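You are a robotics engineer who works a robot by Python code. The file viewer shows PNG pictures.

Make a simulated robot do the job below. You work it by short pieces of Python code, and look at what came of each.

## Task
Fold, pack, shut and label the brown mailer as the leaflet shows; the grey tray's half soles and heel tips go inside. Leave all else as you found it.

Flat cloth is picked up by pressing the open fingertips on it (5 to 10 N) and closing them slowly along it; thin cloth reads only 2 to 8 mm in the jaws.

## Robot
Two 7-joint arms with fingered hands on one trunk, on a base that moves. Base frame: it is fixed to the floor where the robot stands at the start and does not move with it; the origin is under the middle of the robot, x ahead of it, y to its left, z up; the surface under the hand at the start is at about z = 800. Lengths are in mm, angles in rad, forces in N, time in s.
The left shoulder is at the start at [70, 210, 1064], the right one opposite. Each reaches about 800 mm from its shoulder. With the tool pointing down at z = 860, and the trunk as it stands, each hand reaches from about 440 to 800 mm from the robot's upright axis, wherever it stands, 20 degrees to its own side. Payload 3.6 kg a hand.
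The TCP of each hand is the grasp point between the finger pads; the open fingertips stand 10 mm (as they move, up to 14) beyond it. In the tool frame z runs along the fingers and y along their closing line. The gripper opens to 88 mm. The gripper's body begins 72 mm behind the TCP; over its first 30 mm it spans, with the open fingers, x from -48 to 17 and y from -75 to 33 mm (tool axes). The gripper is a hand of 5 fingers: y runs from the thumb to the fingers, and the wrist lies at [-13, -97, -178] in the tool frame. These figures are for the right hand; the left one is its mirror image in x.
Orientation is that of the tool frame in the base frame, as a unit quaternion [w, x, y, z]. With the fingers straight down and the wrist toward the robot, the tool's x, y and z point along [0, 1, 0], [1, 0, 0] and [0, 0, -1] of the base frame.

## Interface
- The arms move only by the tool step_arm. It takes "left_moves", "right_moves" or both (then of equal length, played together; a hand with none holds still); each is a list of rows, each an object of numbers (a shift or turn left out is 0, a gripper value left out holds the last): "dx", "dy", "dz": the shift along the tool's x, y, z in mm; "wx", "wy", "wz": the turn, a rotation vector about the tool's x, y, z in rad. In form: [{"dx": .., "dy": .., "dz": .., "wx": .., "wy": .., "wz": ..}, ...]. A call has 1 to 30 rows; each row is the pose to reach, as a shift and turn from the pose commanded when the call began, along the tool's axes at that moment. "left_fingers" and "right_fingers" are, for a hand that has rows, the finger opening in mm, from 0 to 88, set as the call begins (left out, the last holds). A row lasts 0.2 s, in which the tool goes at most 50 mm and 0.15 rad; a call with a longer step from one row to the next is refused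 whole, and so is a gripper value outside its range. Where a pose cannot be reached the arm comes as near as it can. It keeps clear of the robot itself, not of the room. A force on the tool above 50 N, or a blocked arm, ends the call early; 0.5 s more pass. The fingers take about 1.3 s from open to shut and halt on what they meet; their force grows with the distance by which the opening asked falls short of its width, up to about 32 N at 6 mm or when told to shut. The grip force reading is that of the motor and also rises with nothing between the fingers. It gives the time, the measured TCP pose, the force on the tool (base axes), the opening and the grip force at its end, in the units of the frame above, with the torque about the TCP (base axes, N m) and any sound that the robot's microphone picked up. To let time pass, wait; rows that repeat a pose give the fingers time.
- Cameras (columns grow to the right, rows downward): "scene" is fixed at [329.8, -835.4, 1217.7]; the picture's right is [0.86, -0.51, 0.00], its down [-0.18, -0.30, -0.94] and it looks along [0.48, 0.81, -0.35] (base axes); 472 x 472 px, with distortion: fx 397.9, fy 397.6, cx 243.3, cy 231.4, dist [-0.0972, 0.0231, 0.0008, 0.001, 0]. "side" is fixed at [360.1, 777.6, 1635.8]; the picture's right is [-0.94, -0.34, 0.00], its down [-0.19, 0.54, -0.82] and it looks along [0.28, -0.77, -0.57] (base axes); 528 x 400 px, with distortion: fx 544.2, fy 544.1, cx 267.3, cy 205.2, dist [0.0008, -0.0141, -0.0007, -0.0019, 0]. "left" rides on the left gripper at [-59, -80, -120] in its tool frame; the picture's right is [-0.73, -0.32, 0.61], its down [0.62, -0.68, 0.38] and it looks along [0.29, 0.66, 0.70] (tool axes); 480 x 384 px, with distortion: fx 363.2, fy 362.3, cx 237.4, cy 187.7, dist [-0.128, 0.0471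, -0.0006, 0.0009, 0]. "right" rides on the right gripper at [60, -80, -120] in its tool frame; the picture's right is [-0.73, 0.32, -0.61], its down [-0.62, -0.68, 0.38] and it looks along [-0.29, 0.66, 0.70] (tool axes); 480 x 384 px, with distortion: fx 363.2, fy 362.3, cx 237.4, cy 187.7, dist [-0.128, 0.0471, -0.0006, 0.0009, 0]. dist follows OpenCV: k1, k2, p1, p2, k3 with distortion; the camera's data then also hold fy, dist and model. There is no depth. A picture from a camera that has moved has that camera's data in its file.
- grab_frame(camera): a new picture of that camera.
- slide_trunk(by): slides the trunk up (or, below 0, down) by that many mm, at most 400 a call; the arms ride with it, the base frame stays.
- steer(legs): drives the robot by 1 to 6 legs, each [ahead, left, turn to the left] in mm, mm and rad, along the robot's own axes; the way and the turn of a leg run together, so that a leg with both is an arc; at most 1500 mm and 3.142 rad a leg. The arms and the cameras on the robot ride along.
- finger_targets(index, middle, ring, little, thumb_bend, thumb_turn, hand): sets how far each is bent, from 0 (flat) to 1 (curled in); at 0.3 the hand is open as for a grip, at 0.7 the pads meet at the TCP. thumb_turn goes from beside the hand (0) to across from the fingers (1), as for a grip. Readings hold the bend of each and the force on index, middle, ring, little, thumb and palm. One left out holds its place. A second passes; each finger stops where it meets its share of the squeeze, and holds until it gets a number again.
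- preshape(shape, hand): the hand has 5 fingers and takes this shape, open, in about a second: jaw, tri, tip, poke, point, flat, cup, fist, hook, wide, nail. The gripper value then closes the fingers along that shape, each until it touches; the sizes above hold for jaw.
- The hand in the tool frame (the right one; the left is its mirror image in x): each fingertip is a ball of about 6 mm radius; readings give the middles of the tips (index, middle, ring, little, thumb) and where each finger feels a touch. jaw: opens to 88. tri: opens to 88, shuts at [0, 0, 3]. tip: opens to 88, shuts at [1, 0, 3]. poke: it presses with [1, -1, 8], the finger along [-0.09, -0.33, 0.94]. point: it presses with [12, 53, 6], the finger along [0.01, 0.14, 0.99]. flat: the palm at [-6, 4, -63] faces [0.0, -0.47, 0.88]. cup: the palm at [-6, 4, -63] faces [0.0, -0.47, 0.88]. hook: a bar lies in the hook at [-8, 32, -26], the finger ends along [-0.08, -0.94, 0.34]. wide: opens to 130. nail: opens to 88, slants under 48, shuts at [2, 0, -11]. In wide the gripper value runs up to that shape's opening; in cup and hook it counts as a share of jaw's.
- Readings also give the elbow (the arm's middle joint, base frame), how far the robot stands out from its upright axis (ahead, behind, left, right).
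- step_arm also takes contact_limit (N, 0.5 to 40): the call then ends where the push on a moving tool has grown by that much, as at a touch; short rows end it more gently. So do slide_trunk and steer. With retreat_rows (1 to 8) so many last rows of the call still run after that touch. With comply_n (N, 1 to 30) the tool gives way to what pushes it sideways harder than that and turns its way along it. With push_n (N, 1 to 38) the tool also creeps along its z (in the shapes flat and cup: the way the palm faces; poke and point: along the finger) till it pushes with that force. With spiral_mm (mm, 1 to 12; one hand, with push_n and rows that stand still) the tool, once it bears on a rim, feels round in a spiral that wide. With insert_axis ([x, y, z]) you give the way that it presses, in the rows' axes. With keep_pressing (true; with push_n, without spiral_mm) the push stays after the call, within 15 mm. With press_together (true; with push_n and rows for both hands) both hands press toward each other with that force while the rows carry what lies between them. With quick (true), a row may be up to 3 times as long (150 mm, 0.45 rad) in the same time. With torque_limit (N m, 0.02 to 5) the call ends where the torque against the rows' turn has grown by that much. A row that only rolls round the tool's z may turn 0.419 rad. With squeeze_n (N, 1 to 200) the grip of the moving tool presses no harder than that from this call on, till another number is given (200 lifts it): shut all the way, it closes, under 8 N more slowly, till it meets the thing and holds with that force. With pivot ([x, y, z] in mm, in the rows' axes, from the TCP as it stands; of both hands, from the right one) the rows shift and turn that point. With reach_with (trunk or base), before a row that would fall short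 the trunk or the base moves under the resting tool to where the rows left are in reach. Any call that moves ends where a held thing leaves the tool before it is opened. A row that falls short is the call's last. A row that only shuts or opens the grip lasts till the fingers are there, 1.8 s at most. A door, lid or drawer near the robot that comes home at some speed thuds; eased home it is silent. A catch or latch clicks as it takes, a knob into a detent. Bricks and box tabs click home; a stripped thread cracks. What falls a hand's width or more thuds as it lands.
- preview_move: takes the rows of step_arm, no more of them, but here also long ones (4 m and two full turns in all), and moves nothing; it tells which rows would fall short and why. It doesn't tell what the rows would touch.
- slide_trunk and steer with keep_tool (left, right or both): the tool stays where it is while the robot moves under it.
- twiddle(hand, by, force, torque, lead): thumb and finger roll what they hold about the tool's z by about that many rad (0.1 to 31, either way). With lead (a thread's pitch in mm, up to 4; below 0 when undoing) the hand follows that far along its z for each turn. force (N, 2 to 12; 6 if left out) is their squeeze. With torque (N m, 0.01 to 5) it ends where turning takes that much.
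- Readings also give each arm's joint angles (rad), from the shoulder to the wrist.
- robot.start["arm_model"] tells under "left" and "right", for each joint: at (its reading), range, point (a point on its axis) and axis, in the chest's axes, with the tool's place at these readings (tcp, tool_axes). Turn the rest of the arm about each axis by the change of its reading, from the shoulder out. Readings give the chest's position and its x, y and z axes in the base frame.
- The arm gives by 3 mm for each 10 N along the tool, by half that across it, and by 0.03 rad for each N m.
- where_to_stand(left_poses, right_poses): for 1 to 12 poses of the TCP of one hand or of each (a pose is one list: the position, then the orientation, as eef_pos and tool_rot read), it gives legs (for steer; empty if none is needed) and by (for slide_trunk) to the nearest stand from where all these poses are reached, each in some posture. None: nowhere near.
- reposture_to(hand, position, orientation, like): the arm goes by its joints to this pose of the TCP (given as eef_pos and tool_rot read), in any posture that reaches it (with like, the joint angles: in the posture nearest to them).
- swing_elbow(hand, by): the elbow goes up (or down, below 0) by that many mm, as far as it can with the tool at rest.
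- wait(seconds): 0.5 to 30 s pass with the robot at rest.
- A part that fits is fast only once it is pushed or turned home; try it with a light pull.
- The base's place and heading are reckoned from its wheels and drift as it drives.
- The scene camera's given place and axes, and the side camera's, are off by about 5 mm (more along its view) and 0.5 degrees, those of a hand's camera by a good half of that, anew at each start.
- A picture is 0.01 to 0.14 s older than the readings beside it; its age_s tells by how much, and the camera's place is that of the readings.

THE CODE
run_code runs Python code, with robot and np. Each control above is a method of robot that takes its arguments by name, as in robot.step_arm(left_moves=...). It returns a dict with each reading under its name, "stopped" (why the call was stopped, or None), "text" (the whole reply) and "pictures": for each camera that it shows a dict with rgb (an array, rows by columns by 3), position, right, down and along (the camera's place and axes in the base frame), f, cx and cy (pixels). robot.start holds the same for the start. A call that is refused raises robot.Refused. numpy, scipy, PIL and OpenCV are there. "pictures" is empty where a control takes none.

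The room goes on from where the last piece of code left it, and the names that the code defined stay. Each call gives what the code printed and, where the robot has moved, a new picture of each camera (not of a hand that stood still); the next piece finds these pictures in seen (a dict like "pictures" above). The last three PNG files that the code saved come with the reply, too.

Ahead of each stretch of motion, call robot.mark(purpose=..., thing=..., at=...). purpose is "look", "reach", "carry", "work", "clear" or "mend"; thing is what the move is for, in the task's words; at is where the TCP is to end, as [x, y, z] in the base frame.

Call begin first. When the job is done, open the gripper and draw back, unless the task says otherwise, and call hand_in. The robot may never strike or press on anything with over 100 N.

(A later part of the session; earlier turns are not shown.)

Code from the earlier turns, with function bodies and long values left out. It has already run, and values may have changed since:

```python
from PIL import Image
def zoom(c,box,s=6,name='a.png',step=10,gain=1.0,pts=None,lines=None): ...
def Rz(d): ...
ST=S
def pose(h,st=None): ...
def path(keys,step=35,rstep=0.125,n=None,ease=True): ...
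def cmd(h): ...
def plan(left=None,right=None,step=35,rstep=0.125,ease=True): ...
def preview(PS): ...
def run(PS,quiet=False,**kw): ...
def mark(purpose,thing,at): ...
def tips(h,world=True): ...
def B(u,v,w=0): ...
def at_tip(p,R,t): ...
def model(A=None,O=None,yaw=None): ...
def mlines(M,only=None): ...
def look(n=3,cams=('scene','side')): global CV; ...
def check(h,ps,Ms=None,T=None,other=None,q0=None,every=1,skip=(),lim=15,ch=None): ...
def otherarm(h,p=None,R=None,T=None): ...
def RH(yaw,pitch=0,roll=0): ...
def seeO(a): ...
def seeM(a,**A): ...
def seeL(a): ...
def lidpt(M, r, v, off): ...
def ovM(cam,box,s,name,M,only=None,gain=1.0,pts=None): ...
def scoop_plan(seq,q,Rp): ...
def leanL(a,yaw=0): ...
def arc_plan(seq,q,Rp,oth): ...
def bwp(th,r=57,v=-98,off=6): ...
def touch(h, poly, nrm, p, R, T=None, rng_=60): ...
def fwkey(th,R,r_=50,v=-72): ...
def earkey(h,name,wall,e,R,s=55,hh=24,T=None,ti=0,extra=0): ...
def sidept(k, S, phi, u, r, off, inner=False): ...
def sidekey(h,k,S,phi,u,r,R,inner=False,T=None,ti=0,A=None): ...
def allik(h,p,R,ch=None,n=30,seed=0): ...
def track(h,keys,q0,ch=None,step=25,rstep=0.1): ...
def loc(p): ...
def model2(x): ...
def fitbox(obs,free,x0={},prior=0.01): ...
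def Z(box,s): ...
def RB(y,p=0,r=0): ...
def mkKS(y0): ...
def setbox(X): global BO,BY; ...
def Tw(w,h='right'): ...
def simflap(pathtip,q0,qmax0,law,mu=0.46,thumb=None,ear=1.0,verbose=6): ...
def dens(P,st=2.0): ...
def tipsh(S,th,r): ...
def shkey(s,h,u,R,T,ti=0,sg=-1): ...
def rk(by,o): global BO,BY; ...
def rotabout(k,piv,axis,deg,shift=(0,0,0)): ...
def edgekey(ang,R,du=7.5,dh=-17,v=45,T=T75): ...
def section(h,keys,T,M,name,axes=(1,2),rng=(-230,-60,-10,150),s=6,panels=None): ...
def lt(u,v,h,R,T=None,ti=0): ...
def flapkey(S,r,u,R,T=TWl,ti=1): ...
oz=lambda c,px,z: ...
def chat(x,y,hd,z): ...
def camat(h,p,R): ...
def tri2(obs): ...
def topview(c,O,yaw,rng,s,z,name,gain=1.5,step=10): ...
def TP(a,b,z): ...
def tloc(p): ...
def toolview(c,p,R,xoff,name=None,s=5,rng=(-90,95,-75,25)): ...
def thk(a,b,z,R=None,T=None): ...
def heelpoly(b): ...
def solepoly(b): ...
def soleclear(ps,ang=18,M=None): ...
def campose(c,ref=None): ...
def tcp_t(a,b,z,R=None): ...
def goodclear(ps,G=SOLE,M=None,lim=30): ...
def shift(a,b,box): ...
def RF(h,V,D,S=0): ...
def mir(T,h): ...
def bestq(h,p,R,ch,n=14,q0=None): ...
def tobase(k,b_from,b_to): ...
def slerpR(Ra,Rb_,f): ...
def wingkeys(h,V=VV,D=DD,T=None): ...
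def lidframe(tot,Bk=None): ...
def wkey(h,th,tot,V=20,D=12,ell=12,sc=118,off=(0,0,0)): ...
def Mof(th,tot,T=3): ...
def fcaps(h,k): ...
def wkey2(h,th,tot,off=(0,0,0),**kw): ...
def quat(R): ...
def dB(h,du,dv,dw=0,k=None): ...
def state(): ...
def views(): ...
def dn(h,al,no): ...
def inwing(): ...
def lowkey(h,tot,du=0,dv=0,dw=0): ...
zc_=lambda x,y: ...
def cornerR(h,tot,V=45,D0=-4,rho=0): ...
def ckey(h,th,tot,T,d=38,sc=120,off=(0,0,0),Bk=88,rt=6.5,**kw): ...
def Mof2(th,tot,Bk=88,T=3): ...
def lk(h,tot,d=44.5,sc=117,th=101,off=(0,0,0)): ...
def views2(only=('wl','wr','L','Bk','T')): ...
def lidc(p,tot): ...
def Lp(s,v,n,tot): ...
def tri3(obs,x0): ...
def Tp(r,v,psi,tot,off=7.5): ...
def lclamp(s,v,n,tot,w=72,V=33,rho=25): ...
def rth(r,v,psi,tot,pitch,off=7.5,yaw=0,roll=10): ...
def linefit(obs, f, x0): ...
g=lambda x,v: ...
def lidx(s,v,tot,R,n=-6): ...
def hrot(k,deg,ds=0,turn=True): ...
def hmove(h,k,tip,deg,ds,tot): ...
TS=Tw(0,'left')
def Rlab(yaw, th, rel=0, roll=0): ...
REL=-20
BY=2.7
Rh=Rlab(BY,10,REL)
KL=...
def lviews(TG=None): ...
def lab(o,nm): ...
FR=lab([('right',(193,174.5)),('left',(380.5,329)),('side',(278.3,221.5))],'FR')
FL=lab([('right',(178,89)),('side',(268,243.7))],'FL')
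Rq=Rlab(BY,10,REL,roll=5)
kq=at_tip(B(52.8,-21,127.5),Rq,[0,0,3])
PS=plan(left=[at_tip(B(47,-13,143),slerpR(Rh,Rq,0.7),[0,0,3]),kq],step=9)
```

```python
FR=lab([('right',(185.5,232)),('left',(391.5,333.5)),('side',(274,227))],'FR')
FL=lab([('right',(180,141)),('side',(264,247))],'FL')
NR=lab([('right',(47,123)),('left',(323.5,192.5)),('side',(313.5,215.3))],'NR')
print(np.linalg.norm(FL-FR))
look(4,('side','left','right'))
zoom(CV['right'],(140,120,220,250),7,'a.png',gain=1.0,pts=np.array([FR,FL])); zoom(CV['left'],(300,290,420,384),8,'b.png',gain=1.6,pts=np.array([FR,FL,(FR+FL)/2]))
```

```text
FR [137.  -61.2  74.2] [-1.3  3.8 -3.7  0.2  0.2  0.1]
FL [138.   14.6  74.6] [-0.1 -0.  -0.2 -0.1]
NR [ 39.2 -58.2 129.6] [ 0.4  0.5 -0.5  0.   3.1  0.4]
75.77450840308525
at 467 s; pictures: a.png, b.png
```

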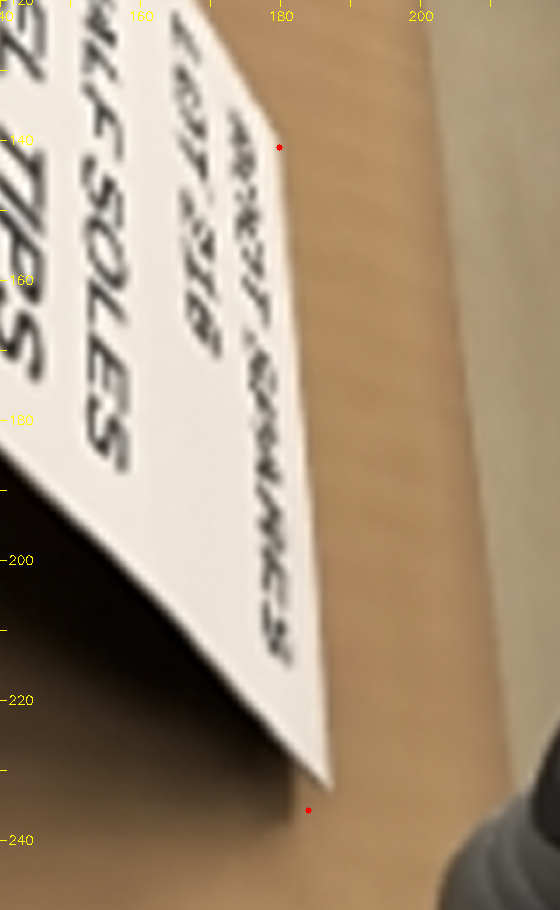

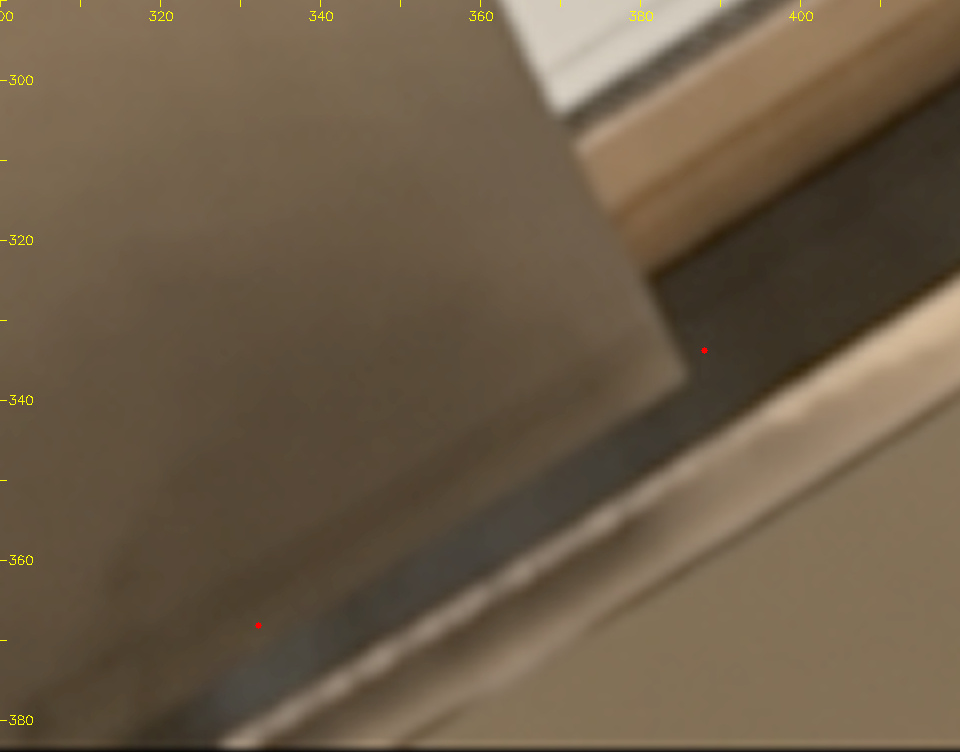

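```python
keys=[(53.3,125,10),(52.5,121.5,10.5),(49.5,116.5,12),(46.5,111,14.5),(44.5,105.5,17),(43.2,101,19.5),(42.6,98,21.3),(42.4,97,22)]
pl=[at_tip(B(u,-19.8,w),Rlab(BY,t,REL,roll=5),[0,0,3]) for u,w,t in keys]
TRs=np.array(ST['right_fingertips'],float); Rpz=RH(BY+55,-8,0)
kr=cmd('right'); kpr=at_tip(B(121,-20,90),Rpz,[-2,1,3])
pr=path([kr,at_tip(B(121,-48,116),slerpR(kr[1],Rpz,0.7),[-2,1,3]),kpr],35,0.125,len(pl))
OLp=otherarm('left',*pl[-1],TS)
check('left',pl,None,TS,other=otherarm('right',*kpr,TRs),lim=30,every=3)
check('right',pr,None,TRs,other=OLp,lim=40,every=3)
preview({'left':pl,'right':pr})
pth=pl[-1]; print([loc(pth[0]+pth[1]@np.array(t)).round(1).tolist() for t in ([0,-4,2],[0,-17,-8],[1,-27,-35],[2,-28,-55])])
```

```text
0 [ 602. -128.  929.] ik 0/0 m0.30 j2 [(28.3, 'F', 'f4_1')]
3 [ 596. -128.  915.] ik 0/0 m0.29 j2 [(19.6, 'F', 'f4_1'), (23.4, 'L', 'f4_2'), (23.4, 'T', 'f4_2')]
6 [ 592. -129.  902.] ik 0/0 m0.26 j2 [(11.6, 'F', 'f4_2'), (14.7, 'L', 'f4_3'), (15.6, 'T', 'f4_3')]
7 [ 592. -129.  901.] ik 0/0 m0.25 j2 [(11.2, 'F', 'f4_2'), (14.1, 'L', 'f4_3'), (15.0, 'T', 'f4_3')]
0 [ 675. -200.  936.] ik 0/0 m0.43 j6 []
3 [ 672. -162.  925.] ik 0/0 m0.48 j6 []
6 [ 670. -130.  901.] ik 0/0 m0.52 j6 [(18.5, 'L', 'f1_5'), (30.4, 'Bk', 'f2_5')]
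7 [ 670. -126.  896.] ik 0/0 m0.53 j6 [(13.3, 'L', 'f1_5'), (26.8, 'Bk', 'f2_5')]
8 rows; every row is in reach
left fingertips at the last pose, as now bent (base frame): [[594.0, -134.0, 905.0], [596.0, -120.0, 902.0], [598.0, -106.0, 900.0], [593.0, -91.0, 904.0], [590.0, -128.0, 896.0]]
right fingertips at the last pose, as now bent (base frame): [[666.0, -121.0, 893.0], [679.0, -129.0, 893.0], [690.0, -137.0, 896.0], [702.0, -143.0, 906.0], [669.0, -129.0, 893.0]]
[[40.0, -19.1, 93.7], [26.6, -14.6, 85.5], [-0.0, -3.6, 86.4], [-17.2, 4.3, 93.1]]
at 469 s; pictures: scene, side
```

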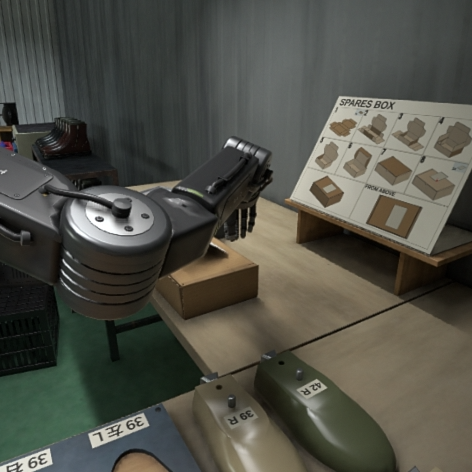

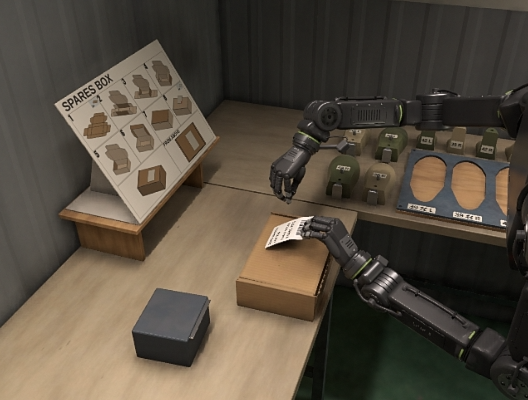

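```python
mark('carry','label (lay it on the lid)',pl[-1][0])
for h in ('left','right'): ST[h+'_touch']=[None]*5
r=run({'left':pl,'right':pr}); lviews()
print(loc(pose('left')[0]+pose('left')[1]@np.array([0,0,3])).round(1),[loc(p).round(1).tolist() for p in tips('right')])
```

```text
t 470.9 stopped None [] {'left_touch': [[-5.8, 0.9, 2.2], [9.0, -1.1, 2.3], None, None, [0.5, -1.1, 1.9]], "left joints allow a turn about the tool's z of": [4.189, 0.0], "right joints allow a turn about the tool's z of": [1.047, -1.222]}
  left [590.9, -128.4, 900.8] F [-0.5, -0.4, -0.2] w 0.1 ff [2.7, 2.1, 0.0, 0.0, 5.2, 0.0]  err [-0.6  0.2 -0.3] 0.3deg q [-0.24, -0.1, -0.45, 1.82, 0.36, 0.22, -0.52]
  right [669.8, -126.7, 895.4] F [0.1, 0.3, -0.7] w 0.0 ff [0.0, 0.0, 0.1, 0.0, 0.0, 0.1]  err [-0.4 -0.6 -0.4] 0.2deg q [1.0, 0.55, -1.16, 1.59, 1.18, -0.88, -0.13]
[ 41.8 -19.5  96.7] [[114.2, -14.9, 90.5], [126.4, -24.2, 89.2], [138.1, -32.0, 92.4], [148.0, -39.8, 102.9], [117.6, -22.6, 90.7]]
at 473 s; pictures: scene, right, left, side, a.png, b.png, c.png
```

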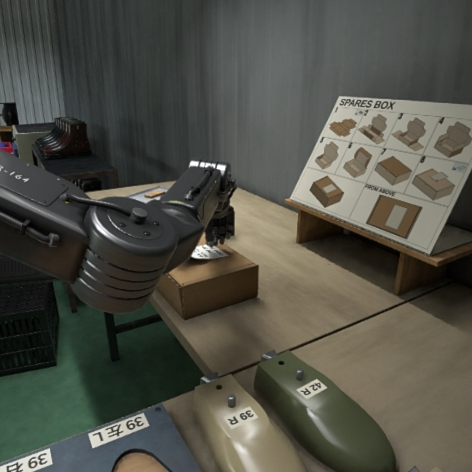

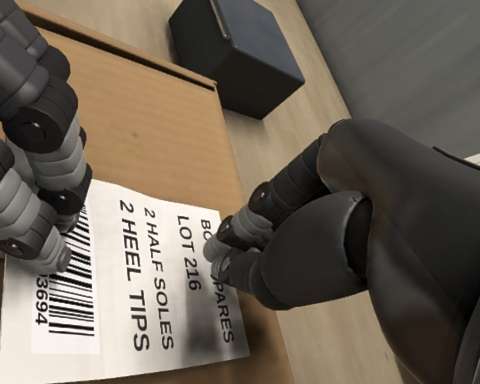

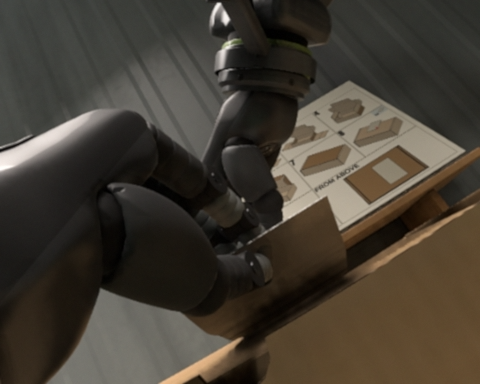

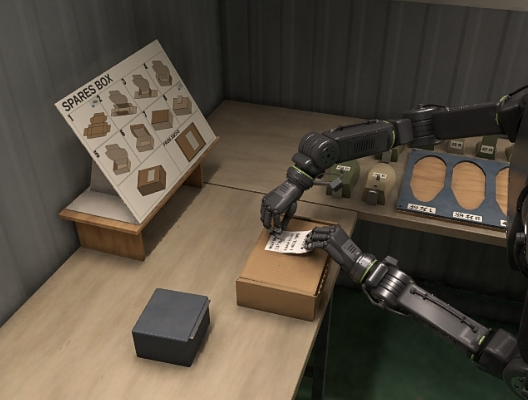

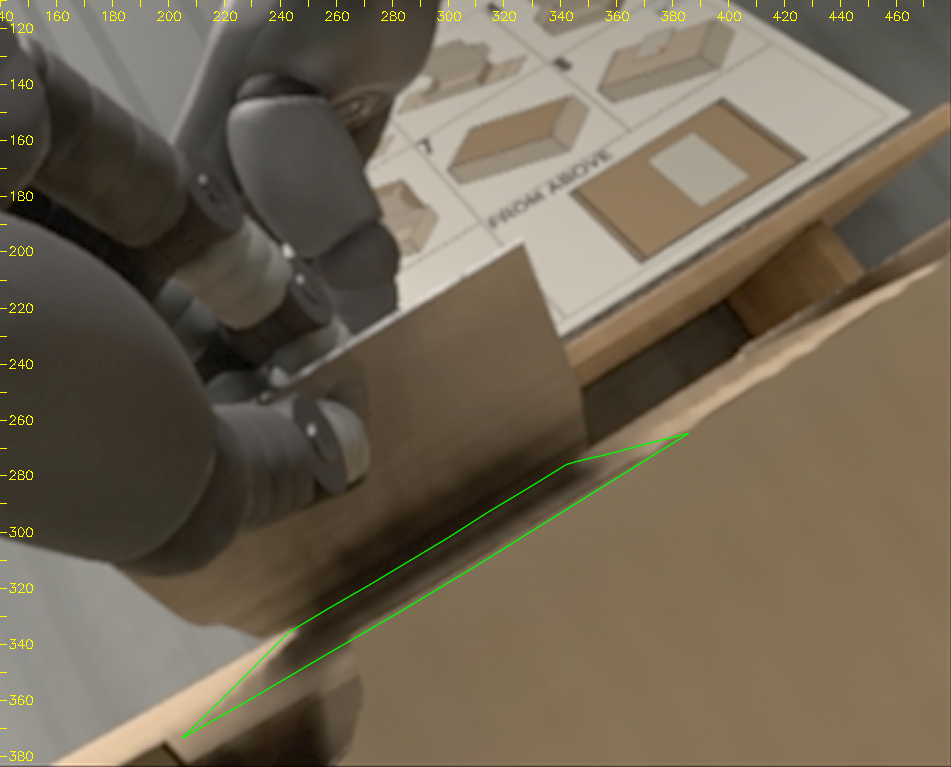

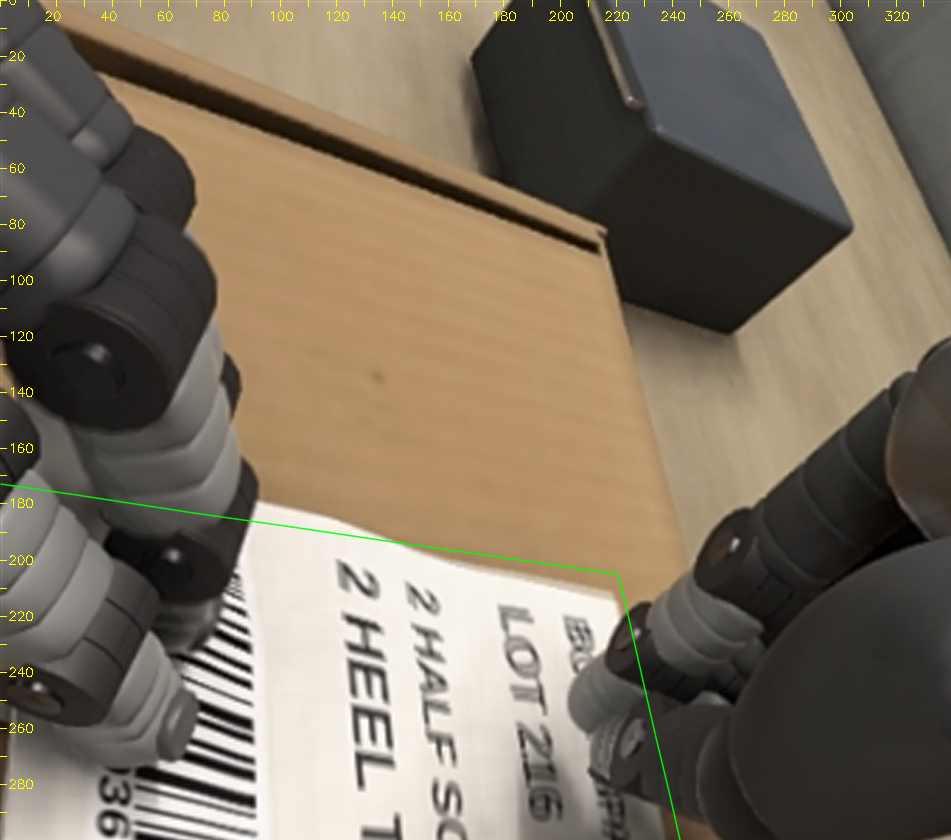

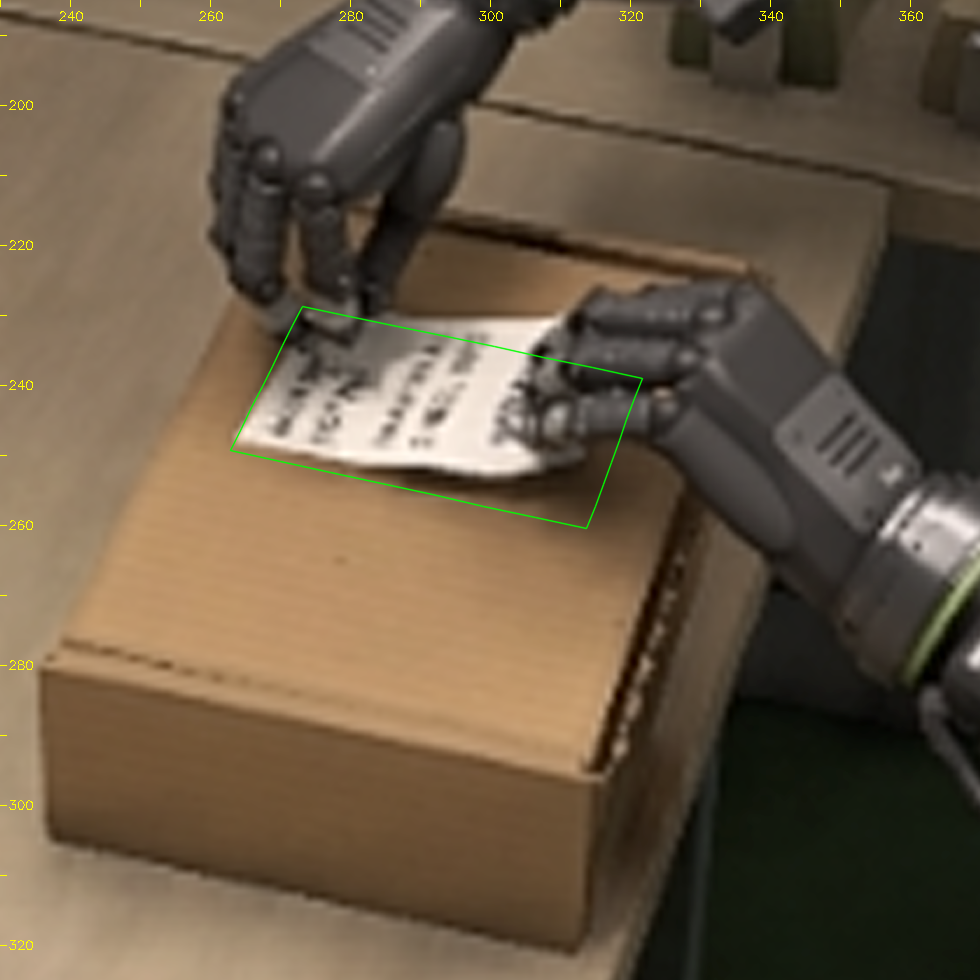

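```python
kr=cmd('right'); ps=[(kr[0]+np.array([0,0,-d]),kr[1]) for d in (4.5,9,12,14,15.5,17)]
mark('work','label (press it on the lid)',ps[-2][0])
for h in ('left','right'): ST[h+'_touch']=[None]*5
r=run({'right':ps},contact_limit=6,squeeze_n=20); state(); lviews()
print([loc(p).round(1).tolist() for p in tips('right')])
zoom(CV['right'],(0,150,320,384),3.2,'b.png',gain=0.8)
```

```text
t 475.2 stopped stopped in row 6 (right hand): the force on the tool changed by as much as was asked; the commanded pose now lies on the row's line, as far along as the tool got [] {'left_touch': [[-4.4, 0.8, 3.3], [9.1, -2.1, 2.4], None, None, [1.1, -1.1, 1.9]], "right joints allow a turn about the tool's z of": [1.047, -1.222], 'stopped in row 6 (right hand)': "the force on the tool changed by as much as was asked; the commanded pose now lies on the row's line, as far along as the tool got"}
  right [668.7, -126.2, 883.1] F [-0.2, 0.3, 1.2] w 0.0 ff [0.0, 0.0, 0.0, 0.0, 0.0, 0.0]  q [0.98, 0.54, -1.16, 1.57, 1.18, -0.85, -0.15]
left F [ 0.2 -0.4 -0.3] touch [[41.0, -24.0, 97.0], [44.0, -11.0, 94.0], None, None, [41.0, -18.0, 96.0]] mid [ 45.4 -10.6  98.8]
right F [-0.2  0.3  1.2] touch [None, None, None, None, None] mid [125.1 -21.5  77.4]
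[[113.6, -15.7, 77.6], [125.1, -21.5, 77.4], [137.0, -31.5, 80.1], [147.0, -39.3, 90.6], [118.7, -19.5, 80.3]]
at 475 s; pictures: scene, right, side, a.png, c.png, b.png
```

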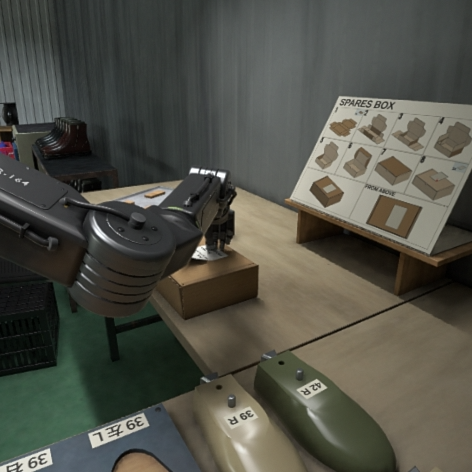

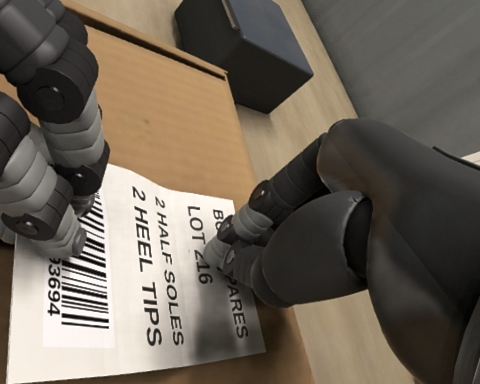

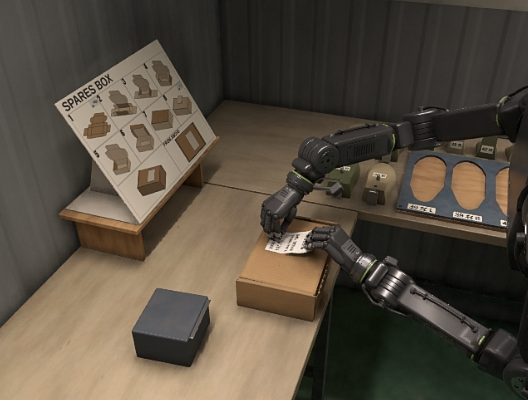

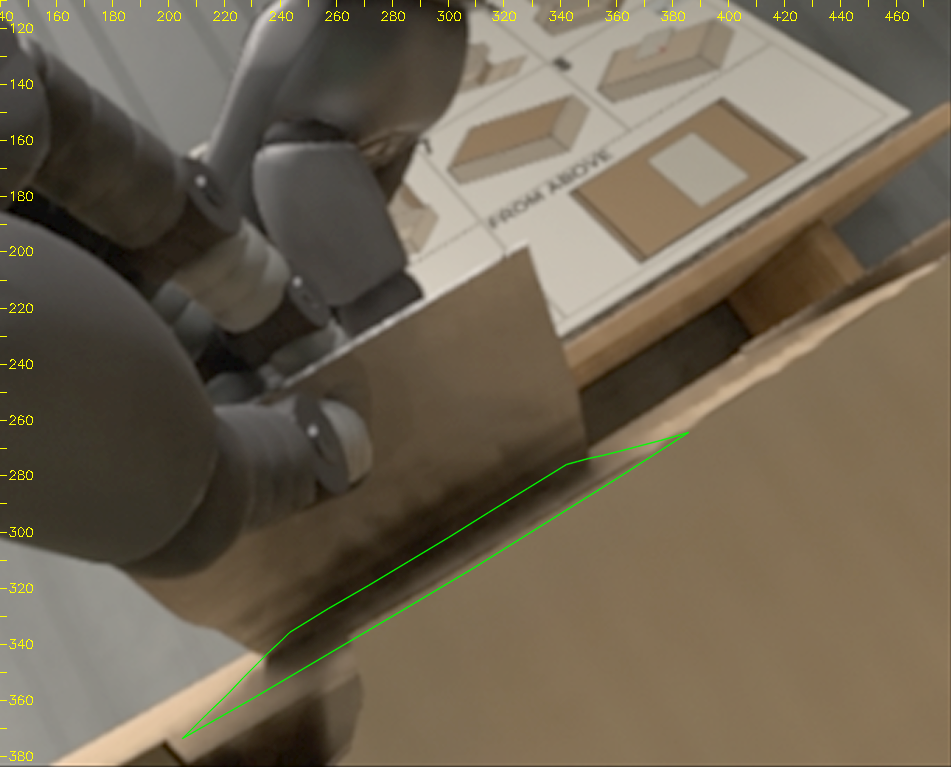

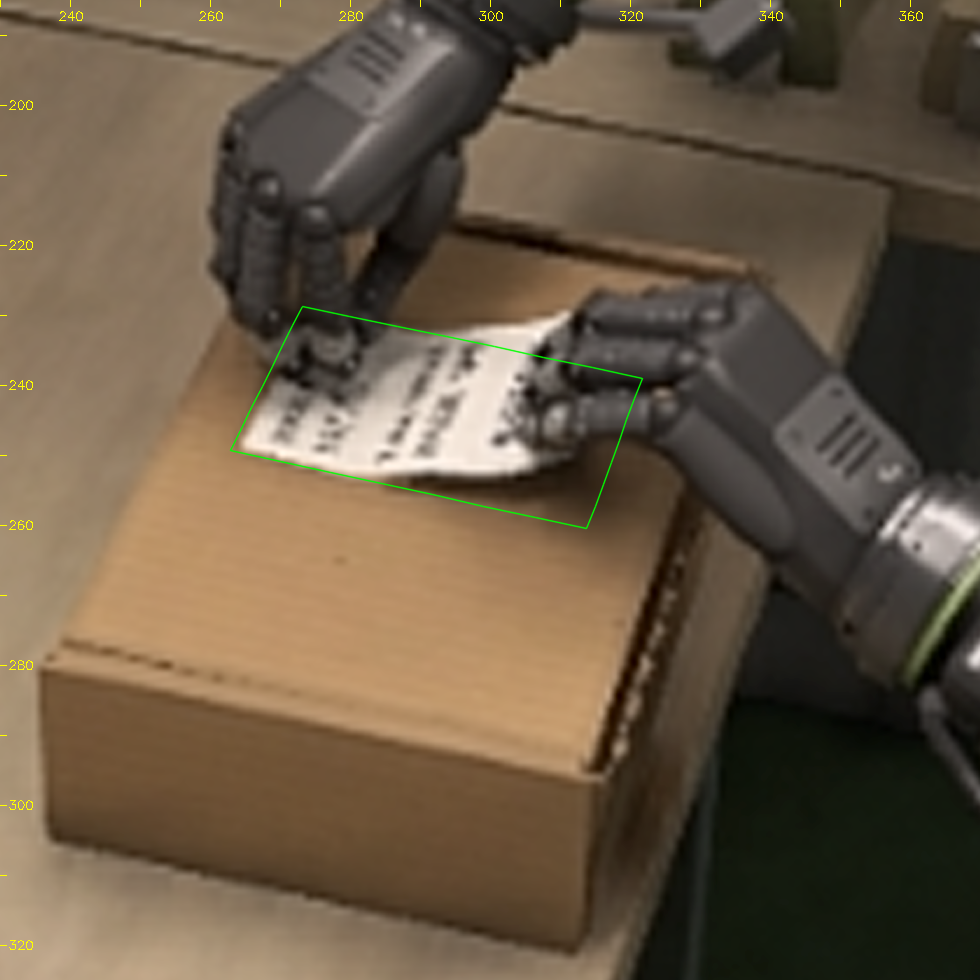

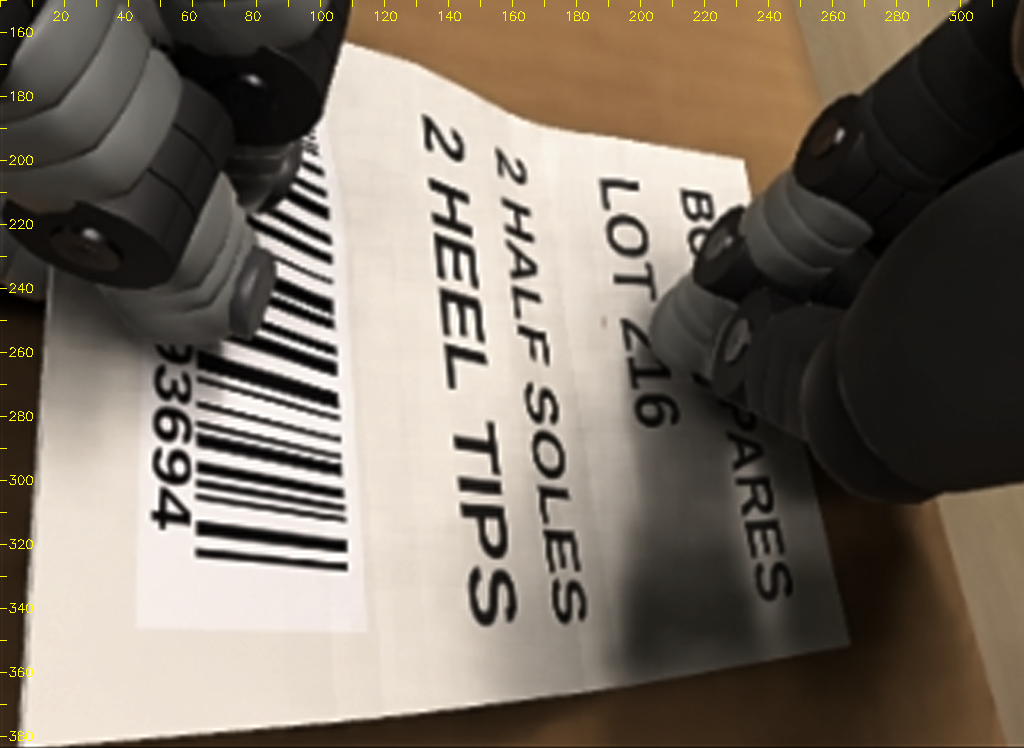

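```python
kl=cmd('left'); kr=cmd('right'); print(loc(kr[0]).round(1))
bk=Rz(BY+REL)@np.array([-1.,0,0])
pl=[(kl[0]+bk*a+np.array([0,0,b]),kl[1]) for a,b in ((0.5,1),(3,2.5),(9,3.5),(17,4.5),(26,6),(34,8),(38,9))]
krd=(pose('right')[0]+np.array([0.5,0,-2.6]),Rpz); pr=[krd]*len(pl)
mark('clear','label (let go of it)',pl[-1][0])
for h in ('left','right'): ST[h+'_touch']=[None]*5
r=run({'left':pl,'right':pr},left_fingers=14); state(); lviews()
print([loc(p).round(1).tolist() for p in tips('right')],[loc(p).round(1).tolist() for p in tips('left')])
zoom(CV['right'],(0,130,320,384),3.2,'b.png',gain=0.8)
```

```text
[117.  -20.   80.1]
t 477.4 stopped None [] {'left_touch': [None, None, None, None, [-0.4, -9.4, 1.2]], "left joints allow a turn about the tool's z of": [4.189, -0.175], "right joints allow a turn about the tool's z of": [1.047, -1.222]}
  left [553.5, -116.2, 908.9] F [-0.2, 1.5, 0.0] w 16.2 ff [0.1, 0.1, 0.0, 0.0, 0.8, 0.1]  err [-1.8  1.1 -1.2] 0.3deg q [-0.34, -0.03, -0.5, 1.94, 0.55, 0.24, -0.71]
  right [668.9, -125.5, 884.2] F [-1.2, 0.5, 6.2] w 0.0 ff [0.0, 0.0, 0.0, 0.0, 0.1, 0.2]  err [-0.3  0.7  3.7] 0.4deg q [0.97, 0.54, -1.16, 1.57, 1.16, -0.85, -0.14]
left F [-0.1  1.5  0. ] touch [None, None, None, None, [-0.0, -5.0, 97.0]] mid [ 12.8   1.8 116.5]
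right F [-1.2  0.6  6.2] touch [None, None, None, None, None] mid [125.1 -21.7  79.3]
[[113.9, -15.0, 78.7], [125.1, -21.7, 79.3], [137.2, -31.0, 81.2], [147.0, -38.9, 91.8], [118.9, -18.8, 81.4]] [[7.2, -11.5, 115.9], [12.8, 1.8, 116.5], [15.8, 15.0, 117.6], [11.9, 31.7, 121.4], [-1.9, -4.0, 91.7]]
at 477 s; pictures: scene, left, side, a.png, c.png, b.png
```

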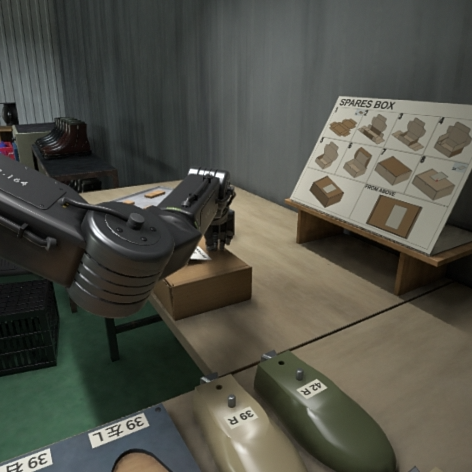

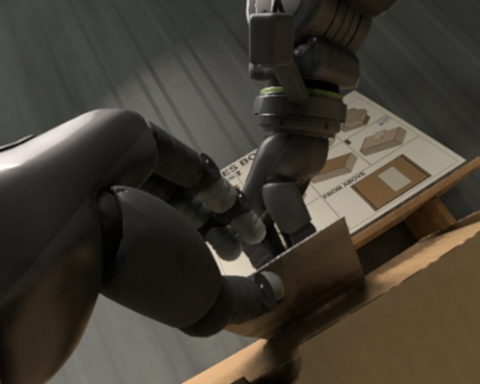

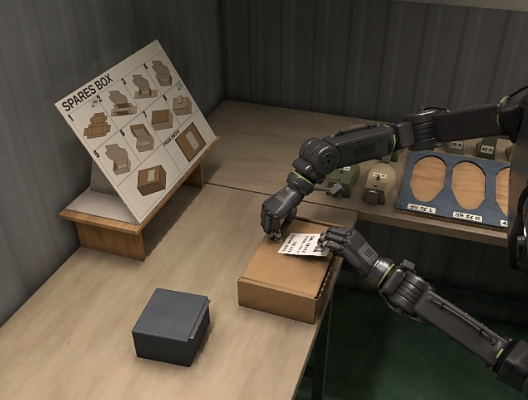

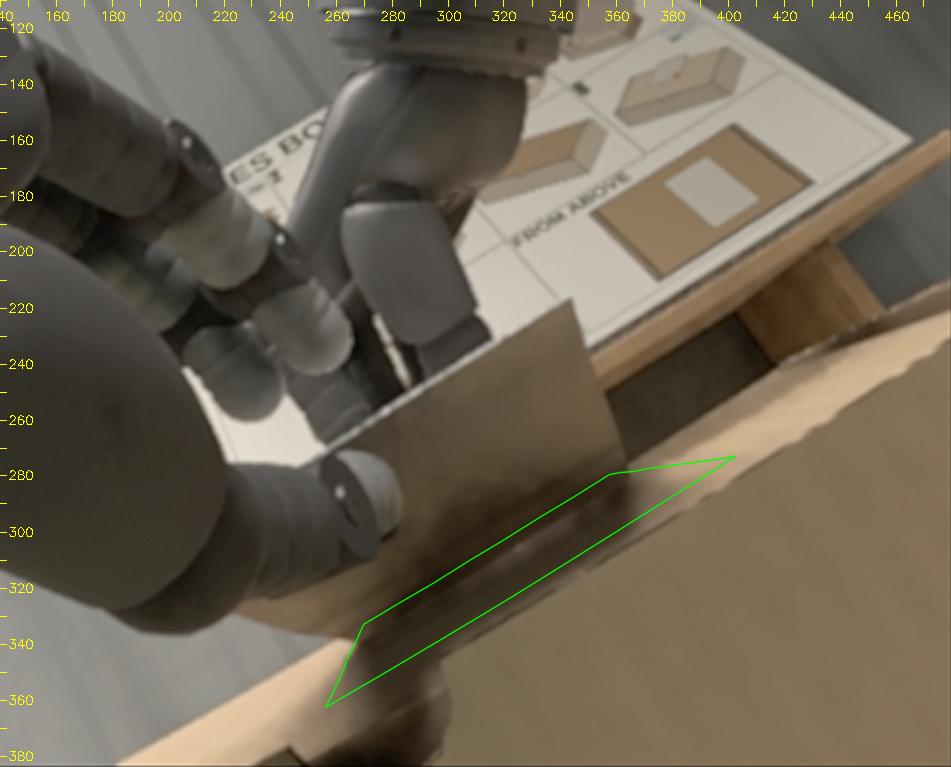

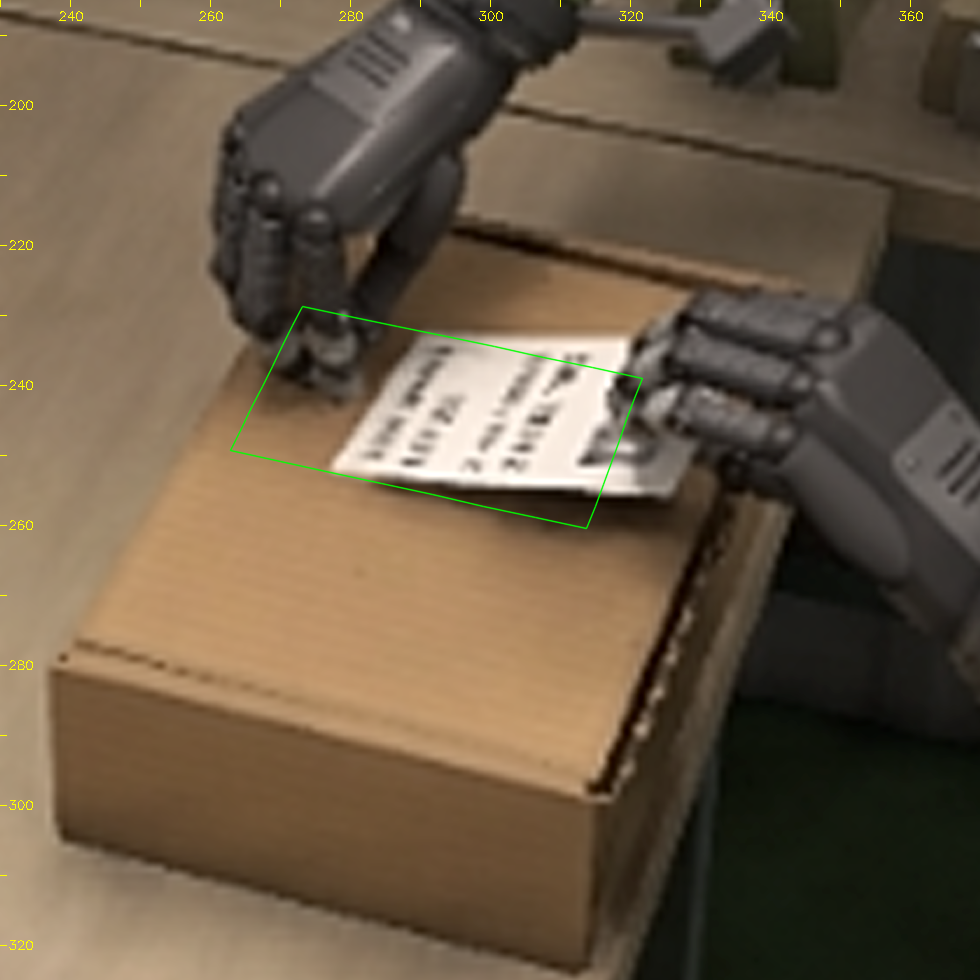

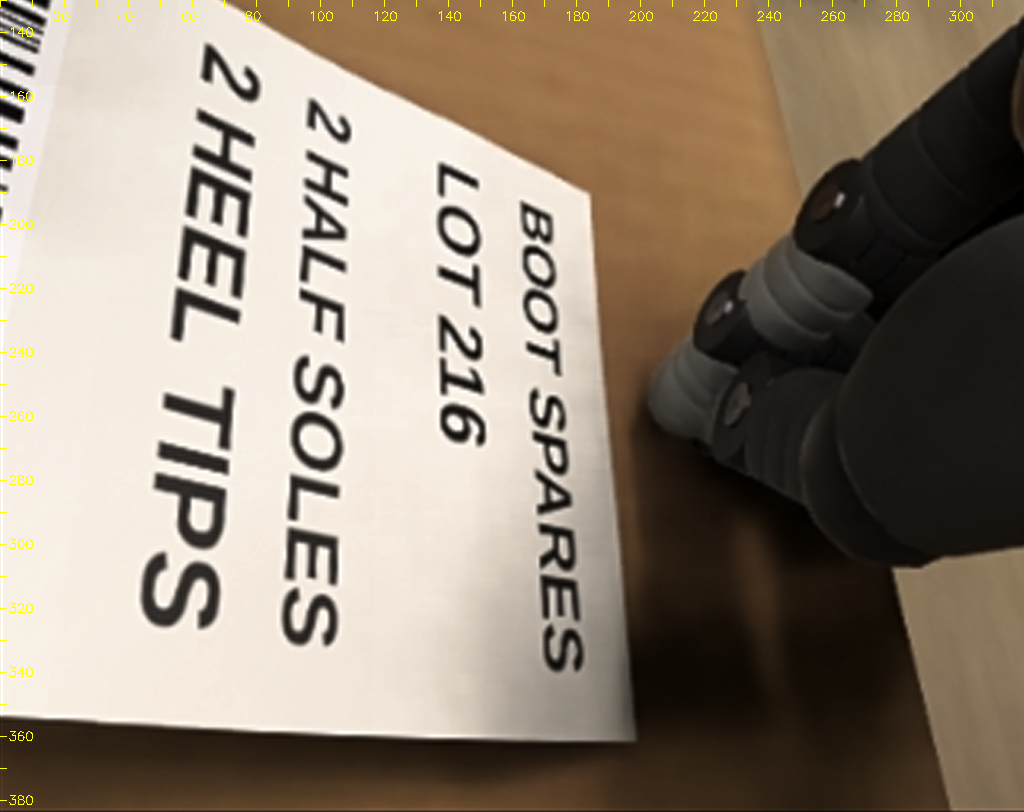

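```python
look(6,('side','left','right','scene'))
zoom(CV['scene'],(140,215,275,335),8,'a.png',gain=1.5,lines=mlines(model(),('Sr','F','L')))
zoom(CV['side'],(225,200,365,335),7.5,'b.png',gain=1.3,lines=mlines(model(),('Sl','F','Sr')))
a=zoom(CV['left'],(150,170,480,384),3,None,gain=2.2); b=zoom(CV['right'],(0,0,330,384),1.67,None,gain=1.0)
H=np.zeros((max(a.shape[0],b.shape[0]),a.shape[1]+b.shape[1],3),np.uint8); H[:a.shape[0],:a.shape[1]]=a; H[:b.shape[0],a.shape[1]:]=b
Image.fromarray(H).save('c.png')
print(r['text'])
```

```text
t: 477.4
left_eef_pos: [553.5, -116.2, 908.9]
left_tool_rot: [0.462, 0.661, 0.502, 0.313]
left_ft_force: [-0.2, 1.5, 0.0]
left_ft_torque: [-0.03, 0.02, -0.03]
left_width: 16.2
left_finger_force: 0.1
left_shape: jaw
left_bend: [0.65, 0.64, 0.63, 0.64, 0.62, 1.0]
left_finger forces: [0.1, 0.1, 0.0, 0.0, 0.8, 0.1]
left_fingertips: [[-5.3, 11.6, 2.7], [9.0, 13.1, 2.8], [22.4, 14.1, 0.5], [36.5, 14.7, -9.9], [-0.2, -14.8, 1.5]]
left_touch: [-, -, -, -, [-0.4, -9.4, 1.2]]
left_joint angles: [-0.34, -0.03, -0.496, 1.944, 0.546, 0.237, -0.709]
left_elbow: [105.5, 89.2, 891.1]
right_eef_pos: [668.9, -125.5, 884.2]
right_tool_rot: [0.021, 0.28, 0.957, 0.068]
right_ft_force: [-1.2, 0.5, 6.2]
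right_ft_torque: [-0.05, -0.07, 0.0]
right_width: 0.0
right_finger_force: 20.0
right_shape: jaw
right_bend: [0.71, 0.71, 0.71, 0.71, 0.73, 1.0]
right_finger forces: [0.0, 0.0, 0.0, 0.0, 0.1, 0.2]
right_fingertips: [[5.2, 1.2, 2.7], [-7.8, 2.3, 2.3], [-23.0, 2.0, 0.3], [-35.6, 2.7, -10.2], [-1.1, 1.4, 0.0]]
right_joint angles: [0.97, 0.541, -1.162, 1.571, 1.161, -0.846, -0.141]
right_elbow: [412.6, -447.5, 1043.4]
left joints allow a turn about the tool's z of: [4.189, -0.175]
right joints allow a turn about the tool's z of: [1.047, -1.222]
trunk travel left (down, up): [-724.0, 216.0]
robot x, y, heading: [111.3, -97.8, -0.005]
stands out: [609.0, 267.0, 270.0, 422.0]
chest position: [111.8, -98.7, 1188.3]
chest axes: [[0.9999, -0.0102, -0.0009], [0.0102, 0.9999, 0.0005], [0.0009, -0.0005, 1.0]]
at 477 s; pictures: a.png, b.png, c.png
```

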